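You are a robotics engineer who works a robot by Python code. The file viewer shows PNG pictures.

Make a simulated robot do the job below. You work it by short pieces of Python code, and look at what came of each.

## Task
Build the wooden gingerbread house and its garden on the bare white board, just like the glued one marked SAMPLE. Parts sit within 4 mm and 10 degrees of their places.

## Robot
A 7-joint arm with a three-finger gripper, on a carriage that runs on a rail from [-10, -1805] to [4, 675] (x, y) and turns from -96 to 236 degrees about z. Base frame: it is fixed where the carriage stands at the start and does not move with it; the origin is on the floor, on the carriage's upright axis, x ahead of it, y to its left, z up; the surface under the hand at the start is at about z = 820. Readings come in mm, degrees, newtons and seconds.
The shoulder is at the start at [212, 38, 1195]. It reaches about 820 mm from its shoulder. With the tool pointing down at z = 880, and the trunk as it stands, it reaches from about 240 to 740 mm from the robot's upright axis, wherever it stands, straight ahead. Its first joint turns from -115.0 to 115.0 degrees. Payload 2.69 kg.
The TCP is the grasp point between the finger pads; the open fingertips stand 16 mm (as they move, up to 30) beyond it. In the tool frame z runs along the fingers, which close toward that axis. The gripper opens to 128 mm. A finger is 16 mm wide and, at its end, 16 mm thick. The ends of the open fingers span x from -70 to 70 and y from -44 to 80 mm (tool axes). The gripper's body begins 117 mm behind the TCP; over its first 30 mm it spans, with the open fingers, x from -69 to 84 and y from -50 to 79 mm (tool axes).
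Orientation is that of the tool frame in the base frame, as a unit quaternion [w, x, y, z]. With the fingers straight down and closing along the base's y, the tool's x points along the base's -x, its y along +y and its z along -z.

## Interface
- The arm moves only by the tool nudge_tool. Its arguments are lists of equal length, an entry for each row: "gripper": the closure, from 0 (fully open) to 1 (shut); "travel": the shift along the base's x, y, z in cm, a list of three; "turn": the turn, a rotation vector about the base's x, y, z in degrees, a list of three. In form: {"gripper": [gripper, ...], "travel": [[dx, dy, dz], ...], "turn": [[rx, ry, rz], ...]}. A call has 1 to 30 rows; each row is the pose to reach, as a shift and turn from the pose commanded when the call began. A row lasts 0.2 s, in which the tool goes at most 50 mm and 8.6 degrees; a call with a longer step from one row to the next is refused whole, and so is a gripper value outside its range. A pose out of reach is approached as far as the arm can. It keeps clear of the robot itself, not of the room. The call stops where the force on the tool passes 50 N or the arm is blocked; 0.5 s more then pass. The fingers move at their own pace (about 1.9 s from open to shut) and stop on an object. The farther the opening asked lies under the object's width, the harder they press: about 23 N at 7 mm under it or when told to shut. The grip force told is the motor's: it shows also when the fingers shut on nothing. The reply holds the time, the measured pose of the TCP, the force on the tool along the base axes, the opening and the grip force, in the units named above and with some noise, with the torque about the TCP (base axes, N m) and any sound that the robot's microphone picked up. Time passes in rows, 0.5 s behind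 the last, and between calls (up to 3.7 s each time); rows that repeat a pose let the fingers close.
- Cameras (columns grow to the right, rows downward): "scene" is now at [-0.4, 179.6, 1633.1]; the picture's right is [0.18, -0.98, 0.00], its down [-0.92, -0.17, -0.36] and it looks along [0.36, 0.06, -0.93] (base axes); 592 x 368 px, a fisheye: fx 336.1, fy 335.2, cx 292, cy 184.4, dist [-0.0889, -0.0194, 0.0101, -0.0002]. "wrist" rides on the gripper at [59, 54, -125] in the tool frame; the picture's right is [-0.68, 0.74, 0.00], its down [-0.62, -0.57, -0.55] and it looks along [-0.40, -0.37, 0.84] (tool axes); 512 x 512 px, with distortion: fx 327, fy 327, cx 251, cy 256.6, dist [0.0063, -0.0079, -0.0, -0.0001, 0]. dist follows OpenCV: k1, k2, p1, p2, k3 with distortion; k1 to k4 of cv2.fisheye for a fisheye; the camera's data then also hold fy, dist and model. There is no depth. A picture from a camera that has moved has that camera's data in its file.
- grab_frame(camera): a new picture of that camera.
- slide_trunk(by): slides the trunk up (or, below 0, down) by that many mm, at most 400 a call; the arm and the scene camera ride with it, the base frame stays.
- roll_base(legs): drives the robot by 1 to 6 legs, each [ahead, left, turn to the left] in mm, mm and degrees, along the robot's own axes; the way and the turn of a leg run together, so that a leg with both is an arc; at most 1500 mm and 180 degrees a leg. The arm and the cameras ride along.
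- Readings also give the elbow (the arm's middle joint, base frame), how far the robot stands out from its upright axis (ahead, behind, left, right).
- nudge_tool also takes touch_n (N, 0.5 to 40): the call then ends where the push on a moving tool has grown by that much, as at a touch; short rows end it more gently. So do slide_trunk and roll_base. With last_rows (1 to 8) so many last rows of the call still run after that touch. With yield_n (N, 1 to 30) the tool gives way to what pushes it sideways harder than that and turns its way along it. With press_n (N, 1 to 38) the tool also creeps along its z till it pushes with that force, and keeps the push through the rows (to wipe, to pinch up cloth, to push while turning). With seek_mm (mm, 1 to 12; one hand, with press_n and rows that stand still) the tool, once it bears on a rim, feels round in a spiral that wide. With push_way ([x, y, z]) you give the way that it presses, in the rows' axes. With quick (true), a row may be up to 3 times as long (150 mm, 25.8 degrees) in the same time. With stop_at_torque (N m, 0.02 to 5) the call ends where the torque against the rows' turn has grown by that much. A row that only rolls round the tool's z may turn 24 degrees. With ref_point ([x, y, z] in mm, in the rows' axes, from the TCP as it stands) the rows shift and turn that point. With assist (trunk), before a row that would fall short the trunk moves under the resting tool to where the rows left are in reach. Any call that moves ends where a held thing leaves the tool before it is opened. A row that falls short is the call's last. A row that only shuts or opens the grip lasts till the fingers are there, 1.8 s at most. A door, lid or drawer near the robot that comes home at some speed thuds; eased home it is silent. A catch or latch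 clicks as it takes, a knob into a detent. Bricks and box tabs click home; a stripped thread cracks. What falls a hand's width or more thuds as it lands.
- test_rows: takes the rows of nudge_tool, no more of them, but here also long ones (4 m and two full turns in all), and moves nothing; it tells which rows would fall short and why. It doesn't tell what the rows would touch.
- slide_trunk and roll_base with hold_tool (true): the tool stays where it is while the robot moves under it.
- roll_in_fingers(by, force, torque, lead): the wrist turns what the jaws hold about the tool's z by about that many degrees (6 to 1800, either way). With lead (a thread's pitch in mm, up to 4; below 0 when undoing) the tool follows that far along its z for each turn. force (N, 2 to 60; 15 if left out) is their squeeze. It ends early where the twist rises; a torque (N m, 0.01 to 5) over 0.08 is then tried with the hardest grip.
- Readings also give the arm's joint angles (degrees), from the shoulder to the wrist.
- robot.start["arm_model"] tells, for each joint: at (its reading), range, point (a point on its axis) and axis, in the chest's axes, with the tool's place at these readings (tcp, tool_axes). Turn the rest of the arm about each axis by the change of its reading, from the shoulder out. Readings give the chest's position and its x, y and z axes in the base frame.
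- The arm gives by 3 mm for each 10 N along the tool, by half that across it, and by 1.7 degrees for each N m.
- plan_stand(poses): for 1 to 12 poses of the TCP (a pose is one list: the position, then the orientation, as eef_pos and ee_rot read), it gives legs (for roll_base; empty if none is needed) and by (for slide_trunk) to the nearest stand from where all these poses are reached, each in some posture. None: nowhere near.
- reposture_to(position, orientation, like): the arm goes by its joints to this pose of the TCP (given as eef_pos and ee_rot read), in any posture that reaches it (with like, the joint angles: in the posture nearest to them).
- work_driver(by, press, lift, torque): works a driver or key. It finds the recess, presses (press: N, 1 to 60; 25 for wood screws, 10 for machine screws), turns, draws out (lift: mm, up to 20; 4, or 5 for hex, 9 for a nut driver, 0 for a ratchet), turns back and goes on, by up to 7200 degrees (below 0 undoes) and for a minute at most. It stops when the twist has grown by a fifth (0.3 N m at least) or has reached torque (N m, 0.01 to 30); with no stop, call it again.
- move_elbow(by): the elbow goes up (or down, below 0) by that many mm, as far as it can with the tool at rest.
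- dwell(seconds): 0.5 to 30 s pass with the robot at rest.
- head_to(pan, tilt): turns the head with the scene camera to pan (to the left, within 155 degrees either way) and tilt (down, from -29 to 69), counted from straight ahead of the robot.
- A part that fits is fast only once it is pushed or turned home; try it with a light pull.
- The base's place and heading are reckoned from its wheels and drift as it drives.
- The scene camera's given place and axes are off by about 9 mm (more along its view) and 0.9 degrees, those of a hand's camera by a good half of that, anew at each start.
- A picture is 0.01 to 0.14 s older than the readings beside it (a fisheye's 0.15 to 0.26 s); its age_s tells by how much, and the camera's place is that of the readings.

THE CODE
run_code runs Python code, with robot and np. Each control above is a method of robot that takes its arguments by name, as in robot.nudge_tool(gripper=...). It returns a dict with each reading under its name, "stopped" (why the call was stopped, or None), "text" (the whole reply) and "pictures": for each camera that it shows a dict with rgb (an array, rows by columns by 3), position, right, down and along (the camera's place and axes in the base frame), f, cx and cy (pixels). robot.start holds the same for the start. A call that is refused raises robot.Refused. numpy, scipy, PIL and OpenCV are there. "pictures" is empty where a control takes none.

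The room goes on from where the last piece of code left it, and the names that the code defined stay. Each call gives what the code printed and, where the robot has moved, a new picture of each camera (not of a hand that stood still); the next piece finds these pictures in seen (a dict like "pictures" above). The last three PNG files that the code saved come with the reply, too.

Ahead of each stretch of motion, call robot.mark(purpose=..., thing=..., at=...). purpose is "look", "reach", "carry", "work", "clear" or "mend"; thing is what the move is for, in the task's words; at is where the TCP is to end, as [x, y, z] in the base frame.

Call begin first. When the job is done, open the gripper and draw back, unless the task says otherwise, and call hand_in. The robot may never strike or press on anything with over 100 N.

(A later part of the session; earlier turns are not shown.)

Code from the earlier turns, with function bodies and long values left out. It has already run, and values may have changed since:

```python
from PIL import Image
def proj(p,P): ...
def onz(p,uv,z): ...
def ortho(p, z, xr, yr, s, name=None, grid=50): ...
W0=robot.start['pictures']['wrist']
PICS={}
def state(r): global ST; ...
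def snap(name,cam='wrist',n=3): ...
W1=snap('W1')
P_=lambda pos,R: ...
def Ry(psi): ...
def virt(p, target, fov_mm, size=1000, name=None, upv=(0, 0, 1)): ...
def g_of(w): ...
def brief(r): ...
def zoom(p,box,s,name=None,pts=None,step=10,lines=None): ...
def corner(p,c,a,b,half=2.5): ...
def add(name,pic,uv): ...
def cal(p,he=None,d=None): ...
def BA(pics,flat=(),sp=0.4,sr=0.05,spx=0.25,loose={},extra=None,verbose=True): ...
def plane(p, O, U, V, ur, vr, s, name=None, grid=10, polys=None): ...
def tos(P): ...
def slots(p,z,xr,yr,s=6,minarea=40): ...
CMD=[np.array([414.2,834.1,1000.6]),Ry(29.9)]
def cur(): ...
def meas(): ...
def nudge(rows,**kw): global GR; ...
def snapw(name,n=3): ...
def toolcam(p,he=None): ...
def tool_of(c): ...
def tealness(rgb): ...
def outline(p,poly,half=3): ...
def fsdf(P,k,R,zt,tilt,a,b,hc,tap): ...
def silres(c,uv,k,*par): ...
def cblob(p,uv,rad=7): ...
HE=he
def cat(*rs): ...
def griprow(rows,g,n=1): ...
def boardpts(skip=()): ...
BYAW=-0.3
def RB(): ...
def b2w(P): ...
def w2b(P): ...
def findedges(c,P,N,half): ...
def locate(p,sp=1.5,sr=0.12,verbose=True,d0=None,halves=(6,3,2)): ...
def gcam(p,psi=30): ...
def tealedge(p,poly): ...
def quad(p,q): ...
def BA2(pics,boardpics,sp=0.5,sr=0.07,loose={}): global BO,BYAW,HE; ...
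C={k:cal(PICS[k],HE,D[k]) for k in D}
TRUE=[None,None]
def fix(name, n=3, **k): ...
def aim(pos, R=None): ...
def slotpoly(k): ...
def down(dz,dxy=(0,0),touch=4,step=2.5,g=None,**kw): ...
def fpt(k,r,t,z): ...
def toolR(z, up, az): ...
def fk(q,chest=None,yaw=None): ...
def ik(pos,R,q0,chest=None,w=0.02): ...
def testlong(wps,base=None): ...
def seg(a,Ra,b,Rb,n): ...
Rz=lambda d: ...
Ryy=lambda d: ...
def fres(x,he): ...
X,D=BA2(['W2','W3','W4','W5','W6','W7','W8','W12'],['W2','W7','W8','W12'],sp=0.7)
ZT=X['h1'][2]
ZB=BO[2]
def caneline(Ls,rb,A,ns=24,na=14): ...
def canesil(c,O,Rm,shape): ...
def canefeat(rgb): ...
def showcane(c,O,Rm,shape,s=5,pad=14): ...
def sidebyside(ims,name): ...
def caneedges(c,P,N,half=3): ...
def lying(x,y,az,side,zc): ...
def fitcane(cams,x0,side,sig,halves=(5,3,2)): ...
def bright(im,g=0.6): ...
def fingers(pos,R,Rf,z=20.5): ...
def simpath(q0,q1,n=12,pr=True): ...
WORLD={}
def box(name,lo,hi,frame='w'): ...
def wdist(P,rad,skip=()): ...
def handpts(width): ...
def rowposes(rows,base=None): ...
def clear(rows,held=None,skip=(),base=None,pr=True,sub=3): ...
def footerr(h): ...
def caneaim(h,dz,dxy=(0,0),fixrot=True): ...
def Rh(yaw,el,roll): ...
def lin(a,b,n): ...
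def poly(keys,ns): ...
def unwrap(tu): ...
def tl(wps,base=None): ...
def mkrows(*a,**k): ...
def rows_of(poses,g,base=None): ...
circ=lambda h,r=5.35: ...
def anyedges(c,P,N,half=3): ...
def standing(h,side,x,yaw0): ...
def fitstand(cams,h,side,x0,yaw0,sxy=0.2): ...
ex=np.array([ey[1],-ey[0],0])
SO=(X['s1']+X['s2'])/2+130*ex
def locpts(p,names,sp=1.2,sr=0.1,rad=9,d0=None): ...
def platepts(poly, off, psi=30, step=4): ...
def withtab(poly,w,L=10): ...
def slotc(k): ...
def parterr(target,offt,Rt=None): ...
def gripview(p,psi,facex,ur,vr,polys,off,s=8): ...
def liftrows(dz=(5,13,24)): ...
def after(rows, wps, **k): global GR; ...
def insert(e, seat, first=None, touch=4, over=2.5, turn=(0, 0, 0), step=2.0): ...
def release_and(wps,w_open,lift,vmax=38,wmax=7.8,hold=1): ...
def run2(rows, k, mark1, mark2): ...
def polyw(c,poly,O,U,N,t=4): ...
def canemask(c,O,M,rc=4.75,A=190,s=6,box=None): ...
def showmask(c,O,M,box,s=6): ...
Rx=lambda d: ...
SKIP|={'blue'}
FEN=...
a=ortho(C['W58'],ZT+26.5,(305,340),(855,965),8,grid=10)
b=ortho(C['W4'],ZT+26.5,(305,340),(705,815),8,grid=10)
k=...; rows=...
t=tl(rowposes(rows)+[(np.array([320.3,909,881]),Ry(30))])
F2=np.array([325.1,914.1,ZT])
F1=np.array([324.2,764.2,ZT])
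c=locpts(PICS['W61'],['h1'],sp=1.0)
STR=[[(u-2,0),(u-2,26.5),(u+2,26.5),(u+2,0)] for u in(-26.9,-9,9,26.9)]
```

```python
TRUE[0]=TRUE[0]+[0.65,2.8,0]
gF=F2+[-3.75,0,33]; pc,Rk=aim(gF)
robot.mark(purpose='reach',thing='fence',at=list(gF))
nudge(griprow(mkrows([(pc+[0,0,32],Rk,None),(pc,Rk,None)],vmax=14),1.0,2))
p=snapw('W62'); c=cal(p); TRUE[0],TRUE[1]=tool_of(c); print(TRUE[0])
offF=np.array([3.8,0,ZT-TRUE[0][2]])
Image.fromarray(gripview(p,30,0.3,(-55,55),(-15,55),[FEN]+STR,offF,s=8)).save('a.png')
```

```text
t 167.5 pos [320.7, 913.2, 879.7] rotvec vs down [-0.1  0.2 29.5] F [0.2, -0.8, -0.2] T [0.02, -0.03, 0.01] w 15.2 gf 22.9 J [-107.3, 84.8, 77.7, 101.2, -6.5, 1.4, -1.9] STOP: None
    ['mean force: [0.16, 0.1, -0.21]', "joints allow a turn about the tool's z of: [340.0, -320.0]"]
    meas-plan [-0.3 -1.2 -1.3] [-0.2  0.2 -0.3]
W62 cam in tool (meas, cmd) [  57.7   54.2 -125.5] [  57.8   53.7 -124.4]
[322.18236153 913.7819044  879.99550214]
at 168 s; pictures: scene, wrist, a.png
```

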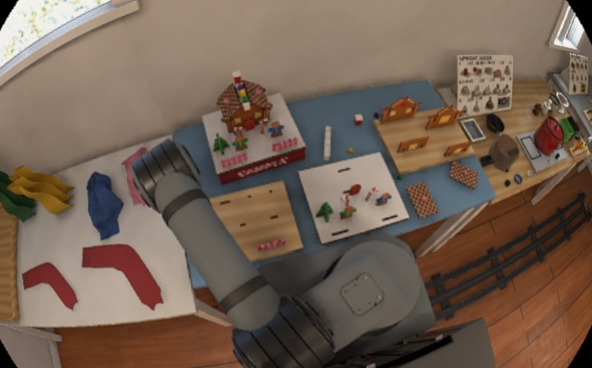

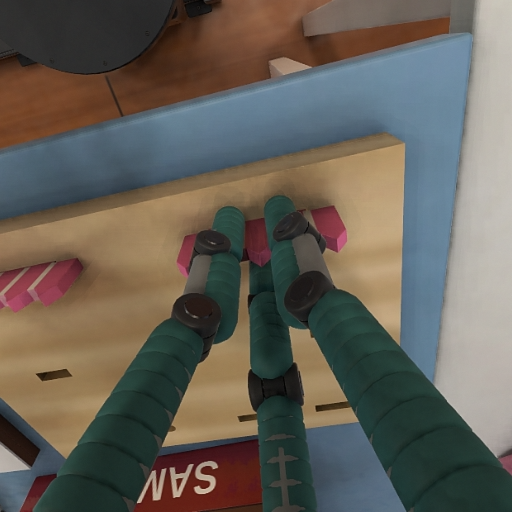

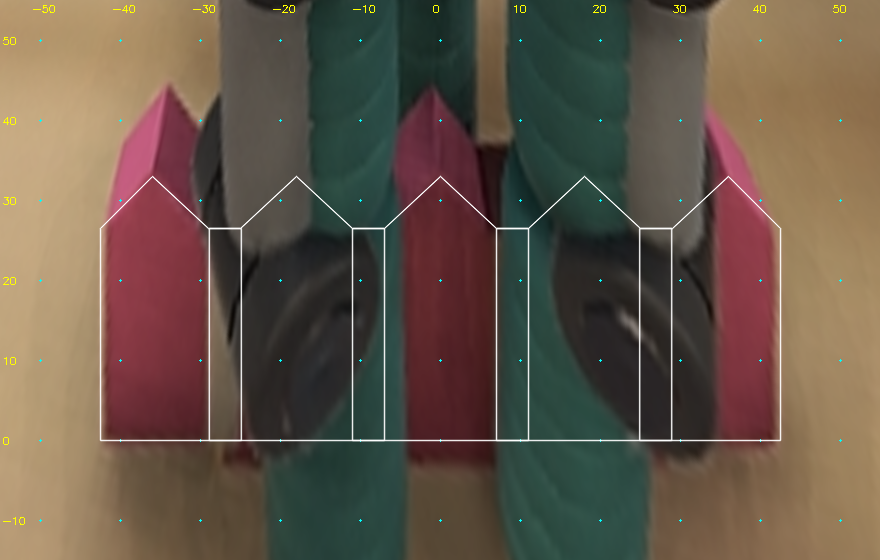

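```python
del WORLD['t_fence2']; box('t_fence1',(319,721,848),(329,808,882))
offF=np.array([3.85,0,-32.7]); oF=Ry(30).inv().apply(offF); held=platepts(withtab(FEN,54),offF,30)
T=slotc('fenceL'); Rt=Ry(30+BYAW); hov=T-Rt.apply(oF)+[0,0,17]
CMD[0]=np.array([321.3,914.1,880.7]); CMD[1]=meas()[1]
robot.mark(purpose='carry',thing='fence',at=list(T-Rt.apply(oF)))
rows=griprow(after(liftrows(),[([320,880,945],None,None),([312,660,945],Rt,None),(hov+[0,8,25],Rt,None),(hov,Rt,None)],vmax=40),1.0,2)
cl=clear(rows,held,skip=('trayL','board','table')); t=tl(rowposes(rows)+[(hov-[0,0,20],Rt)]); print(t)
if 'every' in t and min(cl)[0]>3:
    nudge(rows); c=fix('W63',sp=1.0,sr=0.08); e=parterr(T,oF,Rt)
    sidebyside([gripview(PICS['W63'],30,0.3,(-55,55),(-20,50),[withtab(FEN,54,8.7)],offF,s=7),zoom(c,(170,170,350,280),4,lines=[proj(c,slotpoly('fenceL'))])],'a.png')
```

```text
clearance [59, 59, 59, 46, 35, 16, 16, 16, 16, 16, 19, 36, 18, 16, (12.8, 'green', 'joint3'), (12.8, 'green', 'joint3'), (12.8, 'green', 'joint3')]
would fall short: row 7, 8, 9, 10, 11, 12, 13, 14, 15, 16, 17, 18 (row 7: the arm would meet the robot's body; short by 19.0 mm and 0.0 degrees; another posture of the arm reaches the last pose; with assist the robot looks for a place from which the rows are in reach)
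at 168 s; pictures: scene, wrist
```

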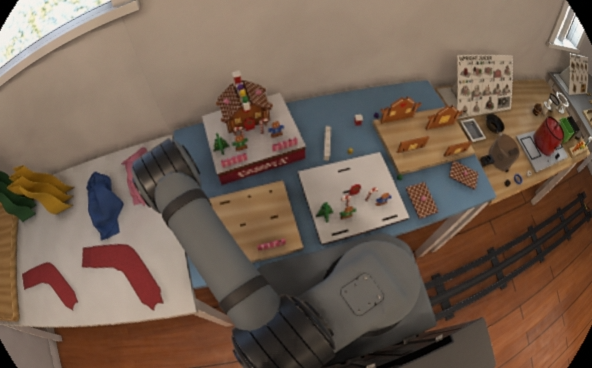

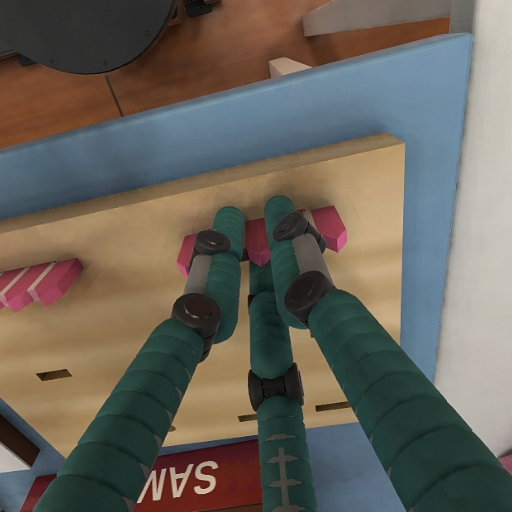

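```python
best=None
for w in ([[345,870,940],[365,770,945],[325,665,940]],[[360,870,935],[400,780,935],[335,680,935]],[[380,880,930],[430,780,930],[380,700,930],[320,650,930]],[[330,880,950],[350,760,970],[320,640,960]]):
    rows=griprow(after(liftrows(),[(q,None,None) for q in w]+[(hov+[0,8,25],Rt,None),(hov,Rt,None)],vmax=36),1.0,2)
    cl=min(clear(rows,held,skip=('trayL','board','table'),pr=False)); t=tl(rowposes(rows)+[(hov-[0,0,20],Rt)]); print(w,cl,t[:150])
    if 'every' in t and cl[0]>8: best=rows; break
if best:
    nudge(best); c=fix('W63',sp=1.0,sr=0.08); e=parterr(T,oF,Rt)
    sidebyside([gripview(PICS['W63'],30,0.3,(-55,55),(-20,50),[withtab(FEN,54,8.7)],offF,s=7),zoom(c,(170,170,350,280),4,lines=[proj(c,slotpoly('fenceL'))])],'a.png')
```

```text
[[345, 870, 940], [365, 770, 945], [325, 665, 940]] (12.8, 'green', 'joint3') every row is in reach
t 171.3 pos [307.0, 553.5, 891.3] rotvec vs down [-0.3 -0.2 30. ] F [-0.2, 0.1, 0.5] T [-0.01, -0.02, -0.03] w 14.9 gf 23.6 J [-80.5, 128.3, 75.6, 104.3, -40.7, -0.3, -37.7] STOP: None
    ['mean force: [0.12, -0.26, -0.66]', "joints allow a turn about the tool's z of: [360.0, -260.0]"]
    meas-plan [-0.1 -0.9 -0.3] [-0.3 -0.3  0.4]
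W63 cam in tool (meas, cmd) [  59.    54.5 -125.6] [  60.1   54.3 -124.8]
locate: n 145 mad 0.13 d [-0.45  1.14 -0.68 -0.05 -0.09 -0.09 -0.16] tool [306.65 555.05 890.9 ] [-0.21 -0.29 30.06]
part-target [-0.29  0.61 16.32] [-0.12 -0.33  0.41]
at 171 s; pictures: scene, wrist, a.png
```

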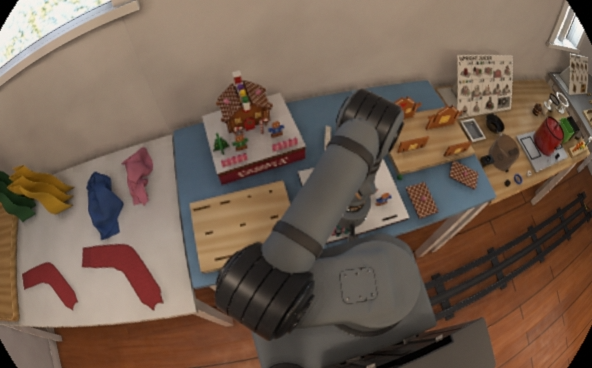

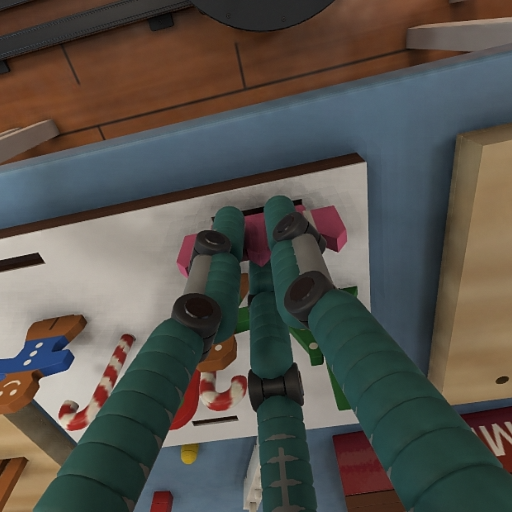

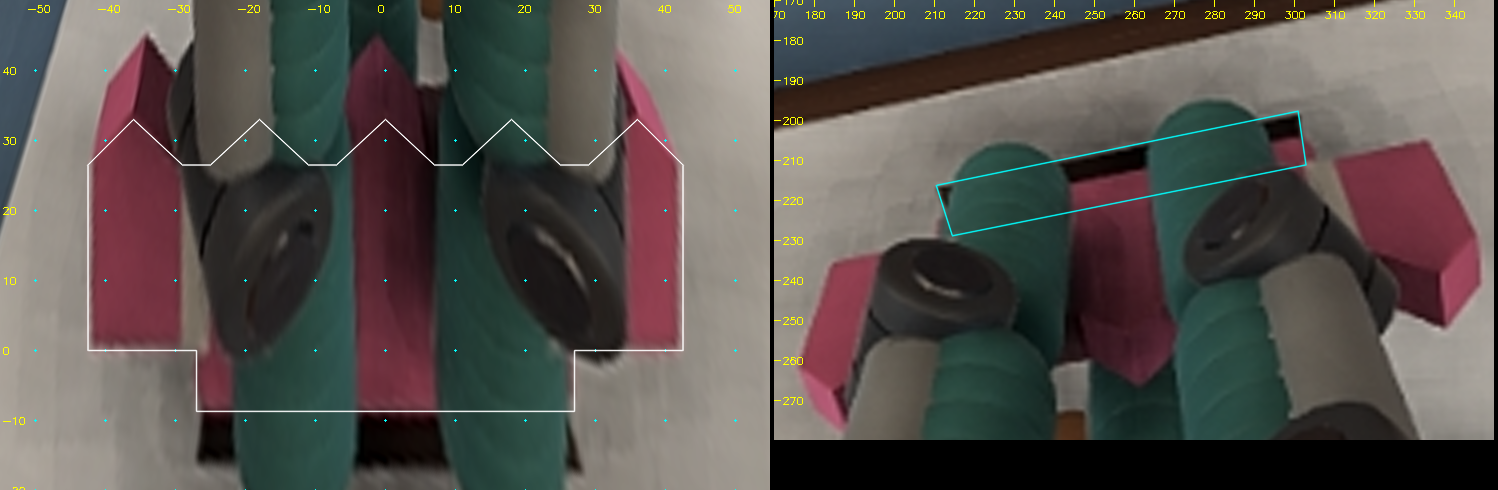

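```python
insert(e,0,turn=(0,0,-0.35))
SKIP|={'fenceL'}
c=fix('W64',sp=1.0,sr=0.08); parterr(T,oF,Rt)
Image.fromarray(gripview(PICS['W64'],30,0.3,(-55,55),(-20,50),[withtab(FEN,54,8.7)],offF,s=6)).save('a.png')
```

```text
t 173.6 pos [308.5, 551.8, 873.9] rotvec vs down [-0.2 -0.2 29.7] F [-1.2, 0.8, 2.6] T [0.03, 0.0, 0.0] w 14.9 gf 23.0 J [-80.7, 128.4, 78.8, 101.0, -40.4, -0.2, -37.5] STOP: None
    ["joints allow a turn about the tool's z of: [360.0, -260.0]"]
    meas-plan [ 1.1 -2.   0.6] [-0.2 -0.3  0.4]
W64 cam in tool (meas, cmd) [  59.3   56.6 -125.9] [  60.    54.6 -126.1]
locate: n 96 mad 0.14 d [ 0.71  0.68 -0.33 -0.05  0.06 -0.04 -0.06] tool [307.91 554.04 874.2 ] [-0.22 -0.23 29.56]
part-target [ 0.95 -0.45 -0.39] [-0.16 -0.28 -0.09]
at 174 s; pictures: scene, wrist, a.png
```

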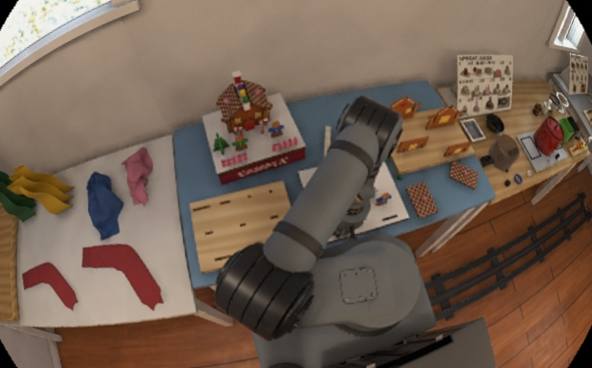

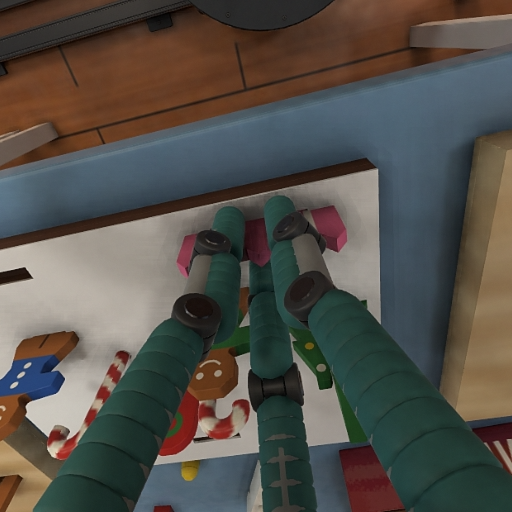

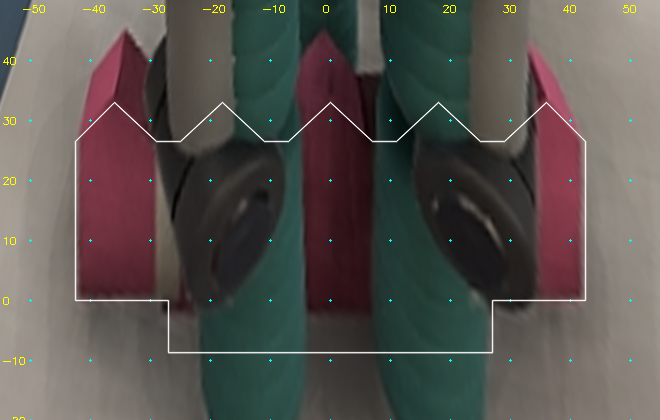

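```python
box('fenceL',(-116,42.5,0),(-108,127.5,33),'b')
CMD[0]=TRUE[0].copy()-[0.3,0,0.8]
gF=F1+[-3.75,0,33]
rows,k=release_and([([318,680,930],Ry(29.7),g_of(36)),(gF+[0,-8,47],None,None),(gF+[0,0,42],None,None)],27,44,vmax=38)
rows['gripper']=[g_of(27)]*k+[g_of(36)]*(len(rows['gripper'])-k)
cl=clear(rows,skip=('board',)); t=tl(rowposes(rows)+[(gF,Ry(29.7)),(gF+[0,0,60],Ry(29.7)),(np.array([312,600,945.]),Ry(29.7)),(np.array([306,384,930.]),Ry(29.7)),(np.array([306,384,872.]),Ry(29.7))]); print(t)
if 'every' in t:
    run2(rows,k,dict(purpose='clear',thing='fence',at=list(CMD[0]+[0,0,44])),dict(purpose='reach',thing='fence',at=list(gF)))
    p=snapw('W65'); c=cal(p); TRUE[0],TRUE[1]=tool_of(c); print(TRUE[0])
    plane(c,F1-[4,0,0],[0,-1,0],[0,0,1],(-55,55),(-15,55),8,'a.png',polys=[FEN]+STR)
```

```text
clearance [(2.0, 'fenceL', 'finger1'), (2.0, 'fenceL', 'finger1'), (2.0, 'fenceL', 'finger1'), (6.4, 'fenceL', 'finger1'), (6.3, 'treeB', 'joint3'), (6.3, 'treeB', 'joint3'), 22, 29, 22, 21, 16, 16]
every row is in reach
t 175.3 pos [307.6, 553.2, 915.8] rotvec vs down [-0.3 -0.3 29.5] F [-1.0, 0.1, -0.7] T [0.01, 0.0, -0.02] w 27.1 gf 0.0 J [-78.4, 126.6, 70.5, 109.2, -40.6, -0.2, -37.6] STOP: None
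    ["joints allow a turn about the tool's z of: [360.0, -260.0]"]
    meas-plan [-0.  -0.8 -1.6] [-0.2 -0.4  0.2]
t 178.5 pos [320.0, 763.1, 924.2] rotvec vs down [-0.1 -0.1 29.9] F [0.0, 0.2, 0.6] T [0.0, 0.01, -0.03] w 36.6 gf 0.0 J [-86.3, 93.8, 69.1, 127.9, 4.9, -19.7, -33.0] STOP: None
    ["joints allow a turn about the tool's z of: [200.0, -140.0]"]
    meas-plan [-0.4 -1.1  1.1] [-0.1 -0.1  0.2]
W65 cam in tool (meas, cmd) [  58.9   55.  -123.4] [  60.2   54.4 -124.3]
[319.78092474 763.79145152 922.25840138]
at 179 s; pictures: scene, wrist, a.png
```

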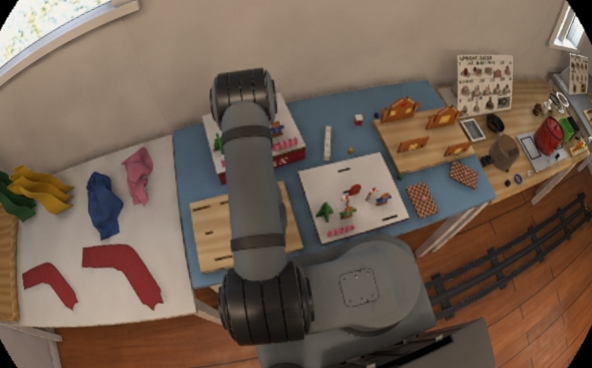

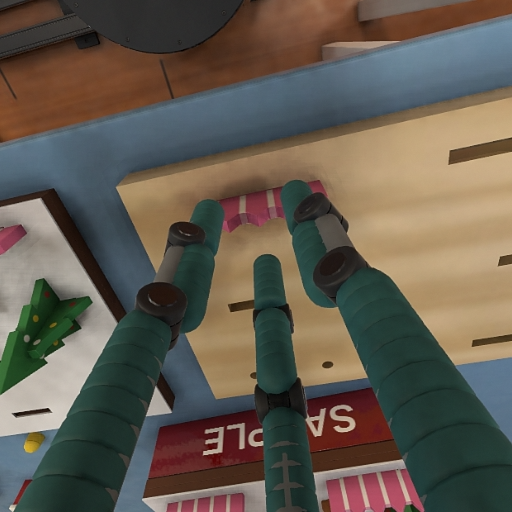

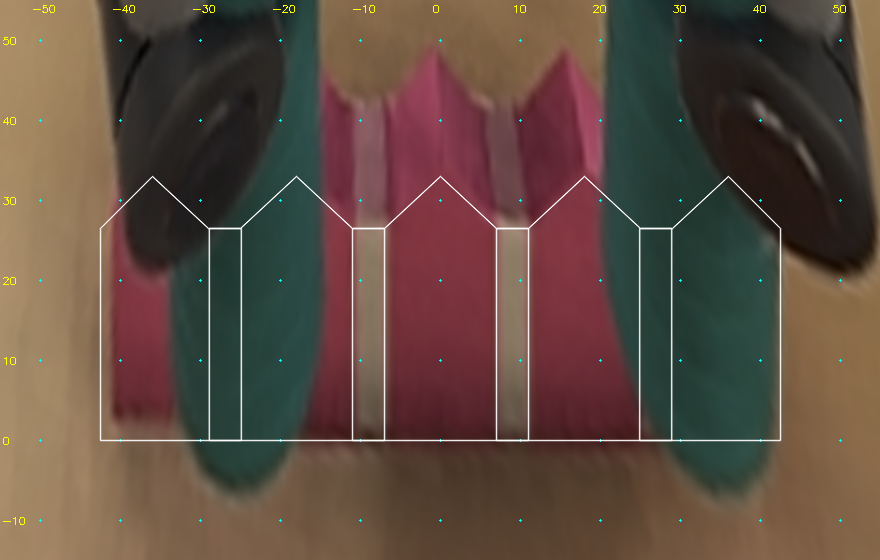

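```python
TRUE[0]=TRUE[0]+[-0.4,0.3,-0.4]
pc,Rk=aim(gF)
nudge(griprow(mkrows([(pc+[0,0,32],Rk,None),(pc,Rk,None)],vmax=14),1.0,2))
p=snapw('W66'); c=cal(p); TRUE[0],TRUE[1]=tool_of(c); print(TRUE[0])
del WORLD['t_fence1']
T=slotc('fenceR'); hov=T-Rt.apply(oF)+[0,0,17]; CMD[0]=gF.copy()
best=None
if 13<ST['width']<17:
  for w in ([[316,735,935],[308,600,942],[305,470,942]],[[330,735,945],[325,640,975],[315,480,975]]):
    rows=griprow(after(liftrows(),[(q,Rt,None) for q in w]+[(hov+[0,6,30],Rt,None),(hov,Rt,None)],vmax=40),1.0,2)
    cl=min(clear(rows,held,skip=('trayL','board','table'),pr=False)); t=tl(rowposes(rows)+[(hov-[0,0,20],Rt)]); print(w,cl,t[:150])
    if 'every' in t and cl[0]>8: best=rows; break
if best:
    robot.mark(purpose='carry',thing='fence',at=list(T-Rt.apply(oF)))
    nudge(best); c=fix('W67',sp=1.0,sr=0.08); e=parterr(T,oF,Rt)
    sidebyside([gripview(PICS['W67'],30,0.3,(-55,55),(-20,50),[withtab(FEN,54,8.7)],offF,s=7),zoom(c,(170,170,350,280),4,lines=[proj(c,slotpoly('fenceR'))])],'a.png')
```

```text
t 180.8 pos [320.5, 763.5, 882.3] rotvec vs down [ 0.   0.  29.9] F [-0.5, 0.5, -0.2] T [0.0, 0.02, 0.03] w 14.9 gf 22.6 J [-86.7, 94.2, 76.3, 121.8, 5.0, -21.0, -32.4] STOP: None
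    ['mean force: [0.09, -0.03, -0.04]', "joints allow a turn about the tool's z of: [200.0, -140.0]"]
    meas-plan [-1.  -0.8 -0. ] [-0.  -0.   0.2]
W66 cam in tool (meas, cmd) [  59.6   55.8 -125.2] [  61.1   55.3 -125.2]
[319.73025891 764.72198701 882.40189169]
[[316, 735, 935], [308, 600, 942], [305, 470, 942]] (19.5, 'fenceL', 'held') every row is in reach
t 184.9 pos [306.7, 383.9, 893.6] rotvec vs down [-0.3 -0.3 30. ] F [0.1, 0.0, -0.3] T [0.0, -0.03, 0.01] w 14.6 gf 22.9 J [-18.1, 90.7, 73.9, 106.9, -12.4, -1.3, -90.1] STOP: None
    ['mean force: [-0.05, -0.22, -0.4]', "joints allow a turn about the tool's z of: [360.0, -230.0]"]
    meas-plan [ 0.6 -0.5  2. ] [-0.2 -0.4  0.4]
W67 cam in tool (meas, cmd) [  58.5   54.4 -124. ] [  59.1   54.3 -125.3]
locate: n 91 mad 0.09 d [-0.27  0.49  0.57 -0.06 -0.02 -0.1  -0.34] tool [306.9  384.51 892.83] [-0.34 -0.35 29.95]
part-target [ 1.04  0.   18.26] [-0.23 -0.42  0.3 ]
at 185 s; pictures: scene, wrist, a.png
```

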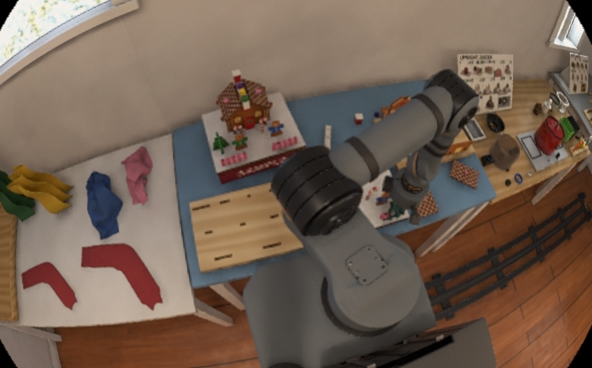

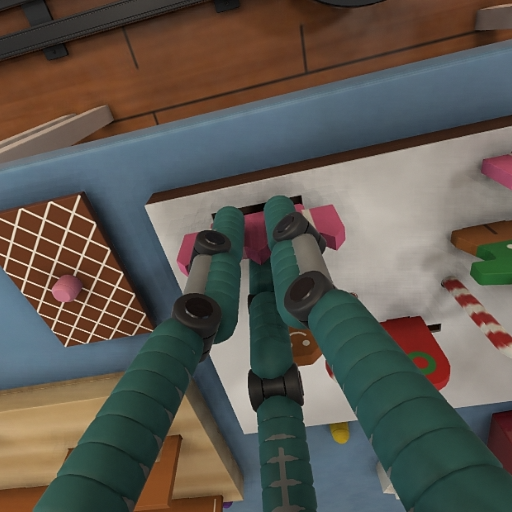

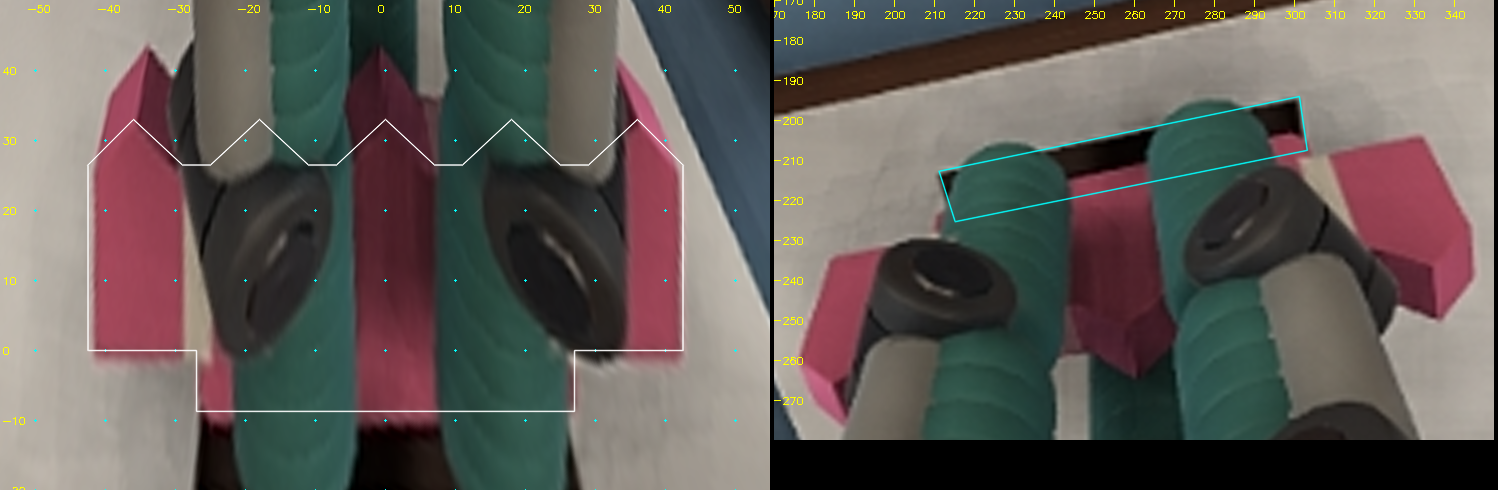

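```python
offF=np.array([3.75,-0.35,-34.4]); oF=Ry(30).inv().apply(offF); e=parterr(T,oF,Rt)
insert(e,0,turn=(0,0,-0.25),over=3)
SKIP|={'fenceR'}
c=fix('W68',sp=1.0,sr=0.08); parterr(T,oF,Rt)
Image.fromarray(gripview(PICS['W68'],30,0.3,(-55,55),(-20,50),[withtab(FEN,54,8.7)],offF,s=6)).save('a.png')
```

```text
part-target [ 0.96 -0.35 16.56] [-0.23 -0.42  0.3 ]
t 187.6 pos [306.1, 384.7, 875.6] rotvec vs down [-0.3 -0.3 29.4] F [-0.3, 0.4, 0.9] T [0.02, -0.02, -0.01] w 14.6 gf 22.8 J [-18.9, 91.7, 77.3, 103.7, -12.1, -1.5, -90.0] STOP: stopped in row 10: the force on the tool changed by as much as was asked; the commanded pose now lies on the row's line, as far along as the tool got
    ["joints allow a turn about the tool's z of: [360.0, -230.0]", "stopped in row 10: the force on the tool changed by as much as was asked; the commanded pose now lies on the row's line, as far along as the tool got"]
    meas-plan [ 1.  -0.   2.6] [-0.2 -0.4  0. ]
W68 cam in tool (meas, cmd) [  59.5   54.3 -127.1] [  60.    55.2 -126.4]
locate: n 71 mad 0.1 d [ 0.45  0.68 -1.73 -0.01  0.   -0.1  -0.17] tool [306.27 385.   875.64] [-0.35 -0.36 29.46]
part-target [ 0.33  0.1  -0.63] [-0.24 -0.43 -0.19]
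at 188 s; pictures: scene, wrist, a.png
```

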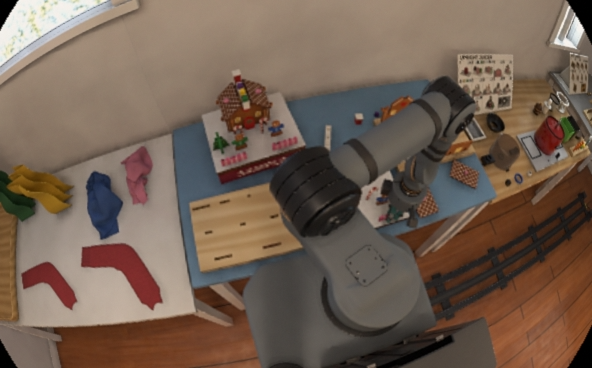

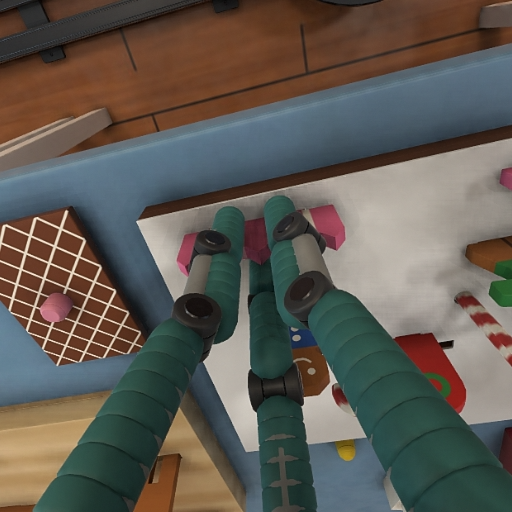

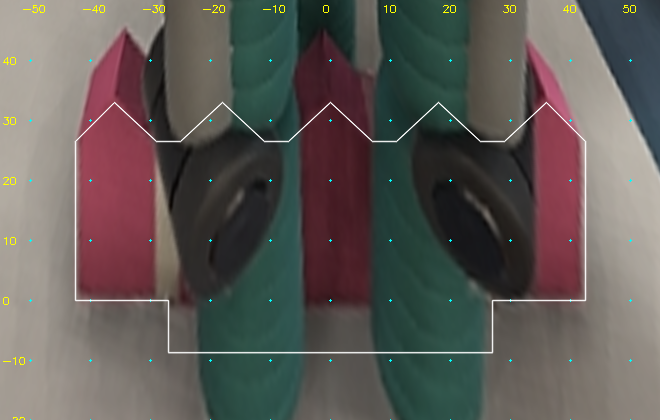

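```python
box('fenceR',(-116,-127.5,0),(-108,-42.5,33),'b')
C['W0']=cal(W0); C['W1']=locate(W1,sp=3,sr=0.3)
# W0: shift by the board corner seen in both
bc=b2w([130,-150,0]); q=onz(C['W0'],corner(W0,(358,40),(338,10),(398,4)),ZB); print(bc,q)
C['W0']=cal(W0,HE,np.r_[bc-q,0,0,0])
print(onz(C['W0'],[(283.5,223.5),(371,155.7),(173.3,259.5),(240.3,201.3),(227,140),(303.3,65),(160.3,136.3),(164.7,141)],ZT).round(1))
GF=onz(C['W0'],[(283.5,223.5),(371,155.7)],ZT); gc=GF.mean(0)
a=plane(C['W29'],gc,[0,-1,0],[0,0,1],(-110,110),(-15,135),5)
b=plane(C['W0'],gc,[0,-1,0],[0,0,1],(-110,110),(-15,135),5)
Image.fromarray(np.vstack([a,b])).save('a.png')
virt(C['W19'],SO+[30,0,70],260,1000,'b.png'); virt(C['W2'],SO+55*ex+[0,0,100],230,1000,'c.png');
```

```text
locate: n 186 mad 0.05 d [-0.66 -1.04  0.45  0.01 -0.05 -0.12 -0.08] tool [ 538.36  509.35 1146.88] [-0.01 -0.02 -0.57]
[551.55207769 317.91668509 841.9045976 ] [552.41301774 317.50853632 841.9045976 ]
[[667.5 113.6 848.1]
 [669.3 260.4 848.1]
 [597.9 -53.3 848.1]
 [599.   91.6 848.1]
 [527.3 137.2 848.1]
 [528.3 258.7 848.1]
 [467.   78.9 848.1]
 [474.4  78.5 848.1]]
at 188 s; pictures: a.png, b.png, c.png
```

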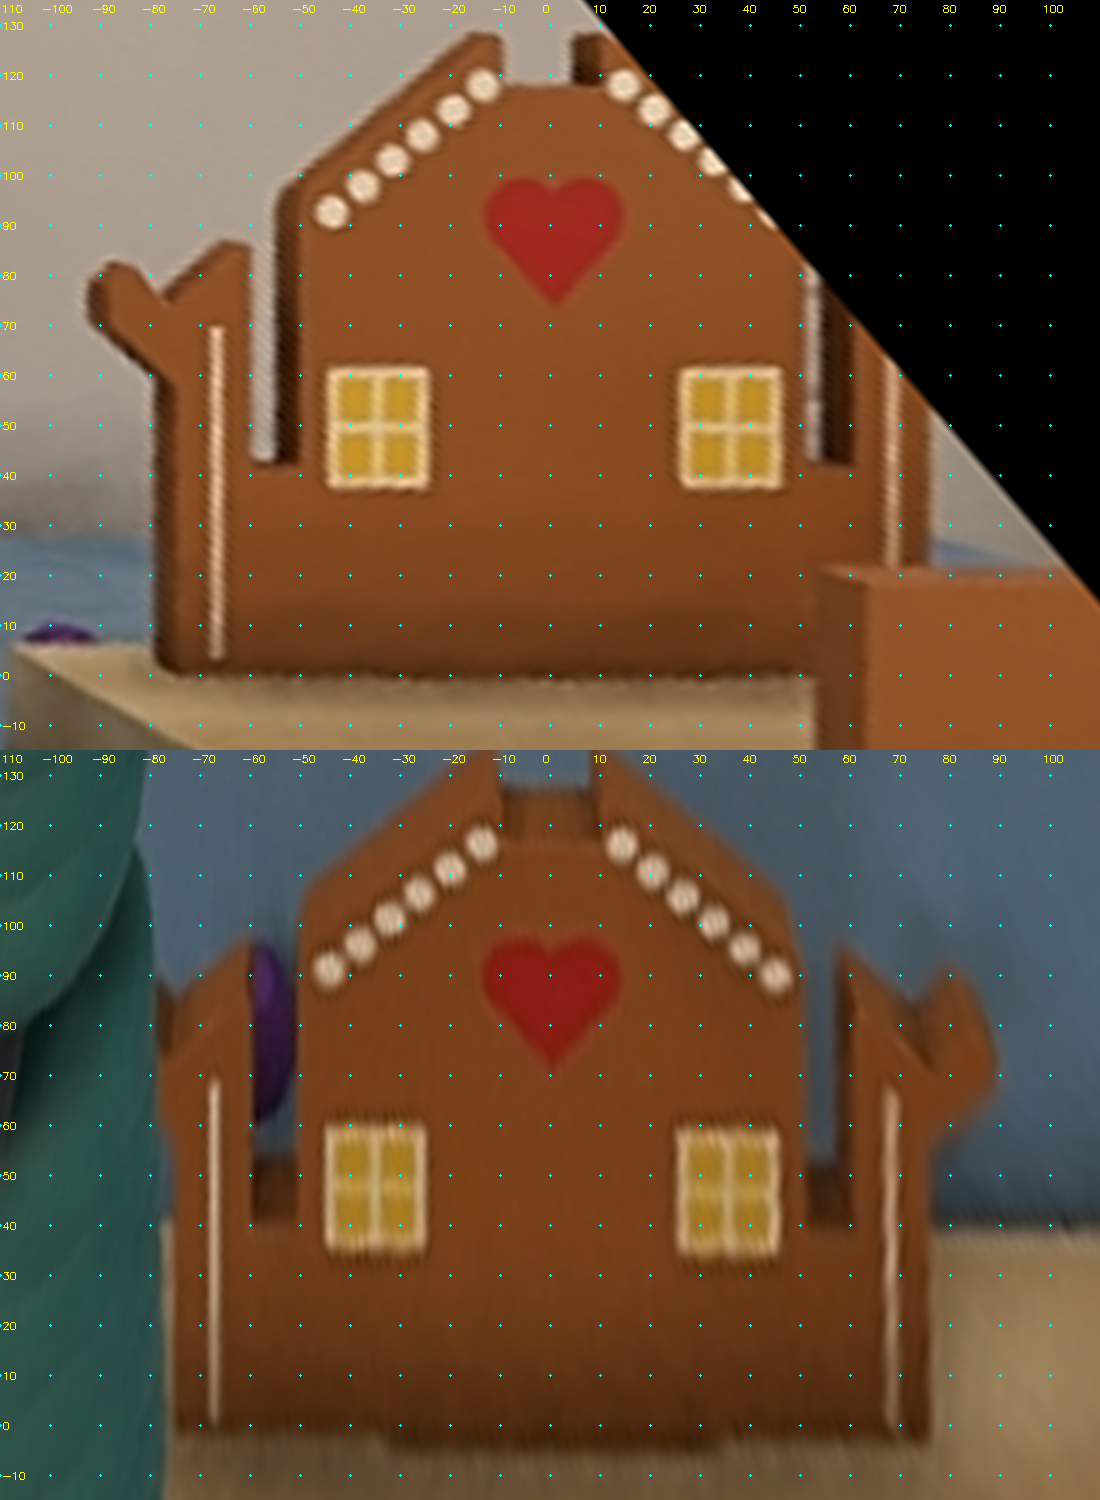

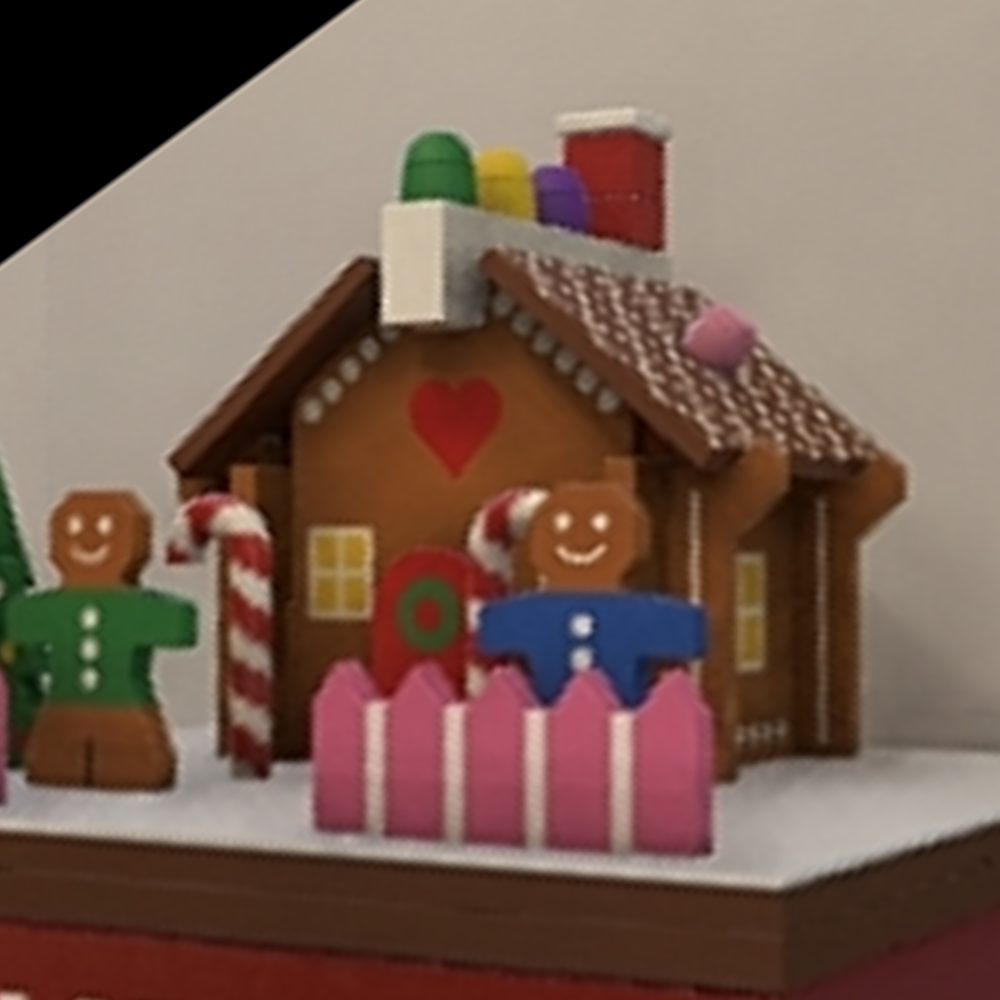

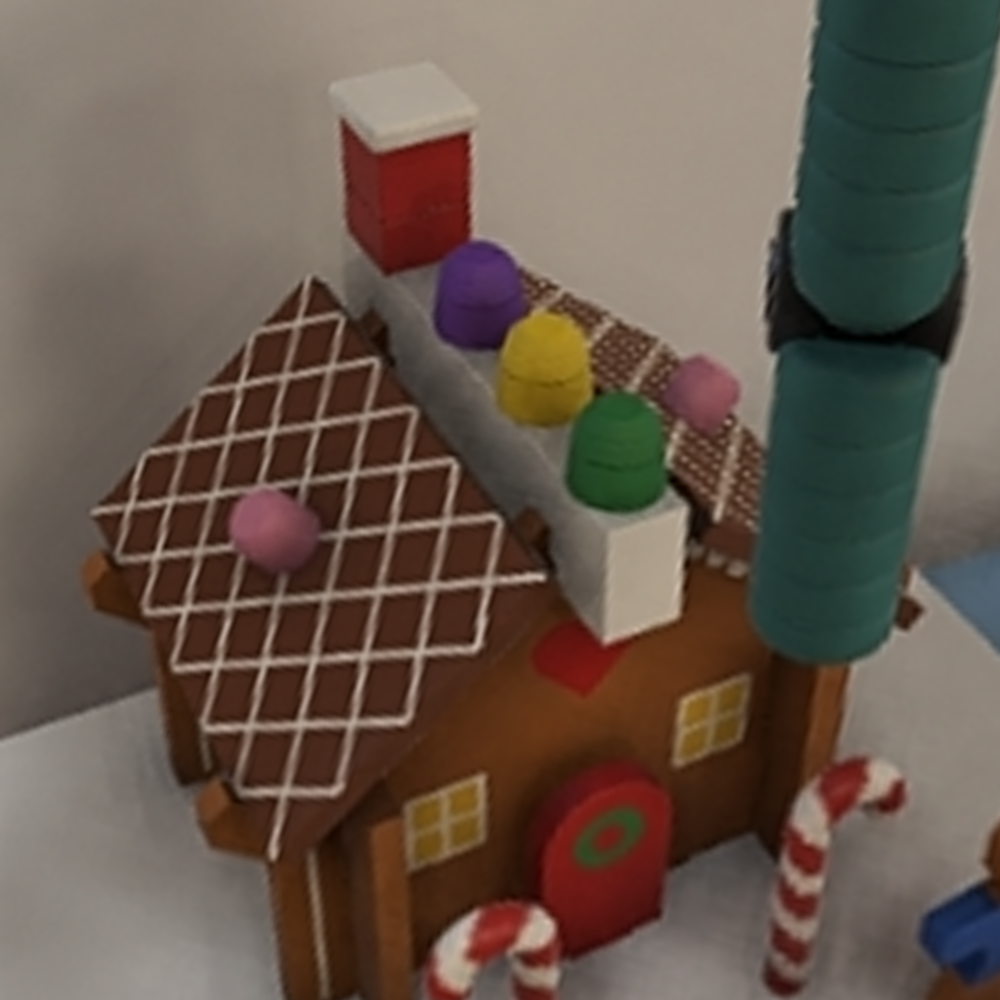

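```python
c1=C['W1']
print('yellow',onz(c1,(230,196),832),'purple',onz(c1,(219,305),832),'chim',onz(c1,(247,283.5),855),'green',onz(c1,(91,185),832))
print('ridge',onz(c1,[(277.6,160.5),(285.5,181.5),(293,200.7),(301.3,224.3)],860).round(1))
print('roof2',onz(C['W0'],[(18,77.5),(118.5,76),(131,146.5),(39,146.5),(75,115)],829).round(1))
print('roof1',onz(C['W67'],[(82,193),(153,331),(66,346),(66,288)],829).round(1))
poses=[P_(p,Ry(30)) for p in ([598,19,965],[668,187,965],[513,469,1000],[433,469,1000],[531,197,905],[470,18,905],[650,495,870],[715,372,870],[745,268,852],[338,255,857],[382,18,857])]
poses.append(P_([477,530,975],Rx(-40)*Ry(30)))
print(robot.plan_stand(poses=poses)['text'])
print(ST['robot x, y, heading'],ST['trunk travel left (down, up)'])
```

```text
yellow [591.34996909 415.79751312 832.        ] purple [723.56858641 253.52488469 832.        ] chim [710.47567801 335.65647852 855.        ] green [444.57168366 285.4473709  832.        ]
ridge [[592.1 503.3 860. ]
 [620.4 492.7 860. ]
 [648.3 482.5 860. ]
 [684.5 468.1 860. ]]
roof2 [[307.7   1.4 829. ]
 [388.9  90.8 829. ]
 [448.4  33.4 829. ]
 [365.  -56.1 829. ]
 [376.8  13.9 829. ]]
roof1 [[280.  279.5 829. ]
 [403.8 275.9 829. ]
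 [403.8 196.6 829. ]
 [346.3 230.  829. ]]
legs: None
by: None
[1.0, 642.8, -0.9] [-978.0, 12.0]
at 188 s; pictures: scene, wrist
```

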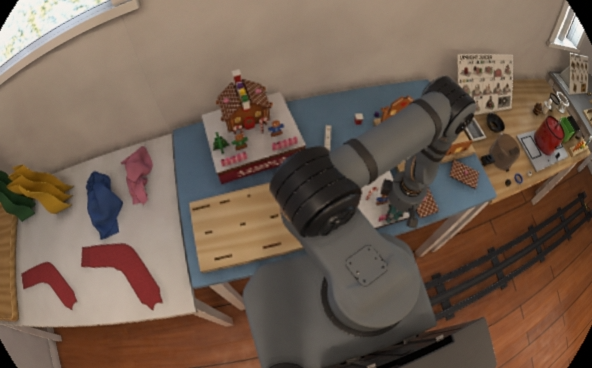

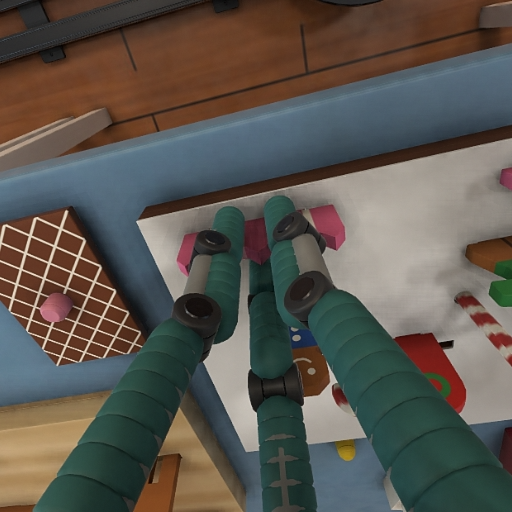

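```python
s=snap('S6','scene',3)
zoom(s,(0,0,592,368),2.4,'a.png',step=50)
zoom(PICS['S1'],(0,0,592,368),2.4,'b.png',step=50)
zoom(PICS['S2'],(0,0,592,368),2.4,'c.png',step=50)
for k in PICS:
    if k[0]=='S': print(k,PICS[k]['position'].round(0),PICS[k]['along'].round(2))
for k in ['W0','W1','W2','W3','W18','W19','W29']: print(k,C[k]['position'].round(0),C[k]['along'].round(2))
```

```text
S0 [  -0.  180. 1633.] [ 0.36  0.06 -0.93]
S1 [   6.  210. 1649.] [ 0.47  0.3  -0.83]
S2 [  11.  550. 1648.] [ 0.48  0.29 -0.83]
S3 [  12.  853. 1648.] [ 0.48  0.29 -0.83]
S4 [  13.  792. 1641.] [ 0.45 -0.13 -0.88]
S5 [  13.  792. 1739.] [ 0.45 -0.13 -0.88]
S6 [  13.  793. 1786.] [ 0.45 -0.13 -0.88]
W0 [ 471.  227. 1277.] [ 0.4  -0.37 -0.84]
W1 [ 477.  562. 1276.] [ 0.4  -0.37 -0.84]
W2 [ 477.  864. 1276.] [ 0.4  -0.37 -0.84]
W3 [ 335.  849. 1130.] [ 0.53 -0.12 -0.84]
W18 [243. 387. 976.] [ 0.84  0.36 -0.41]
W19 [241. 387. 958.] [ 0.84  0.36 -0.4 ]
W29 [243. 529. 985.] [ 0.84 -0.16 -0.52]
at 188 s; pictures: a.png, b.png, c.png
```

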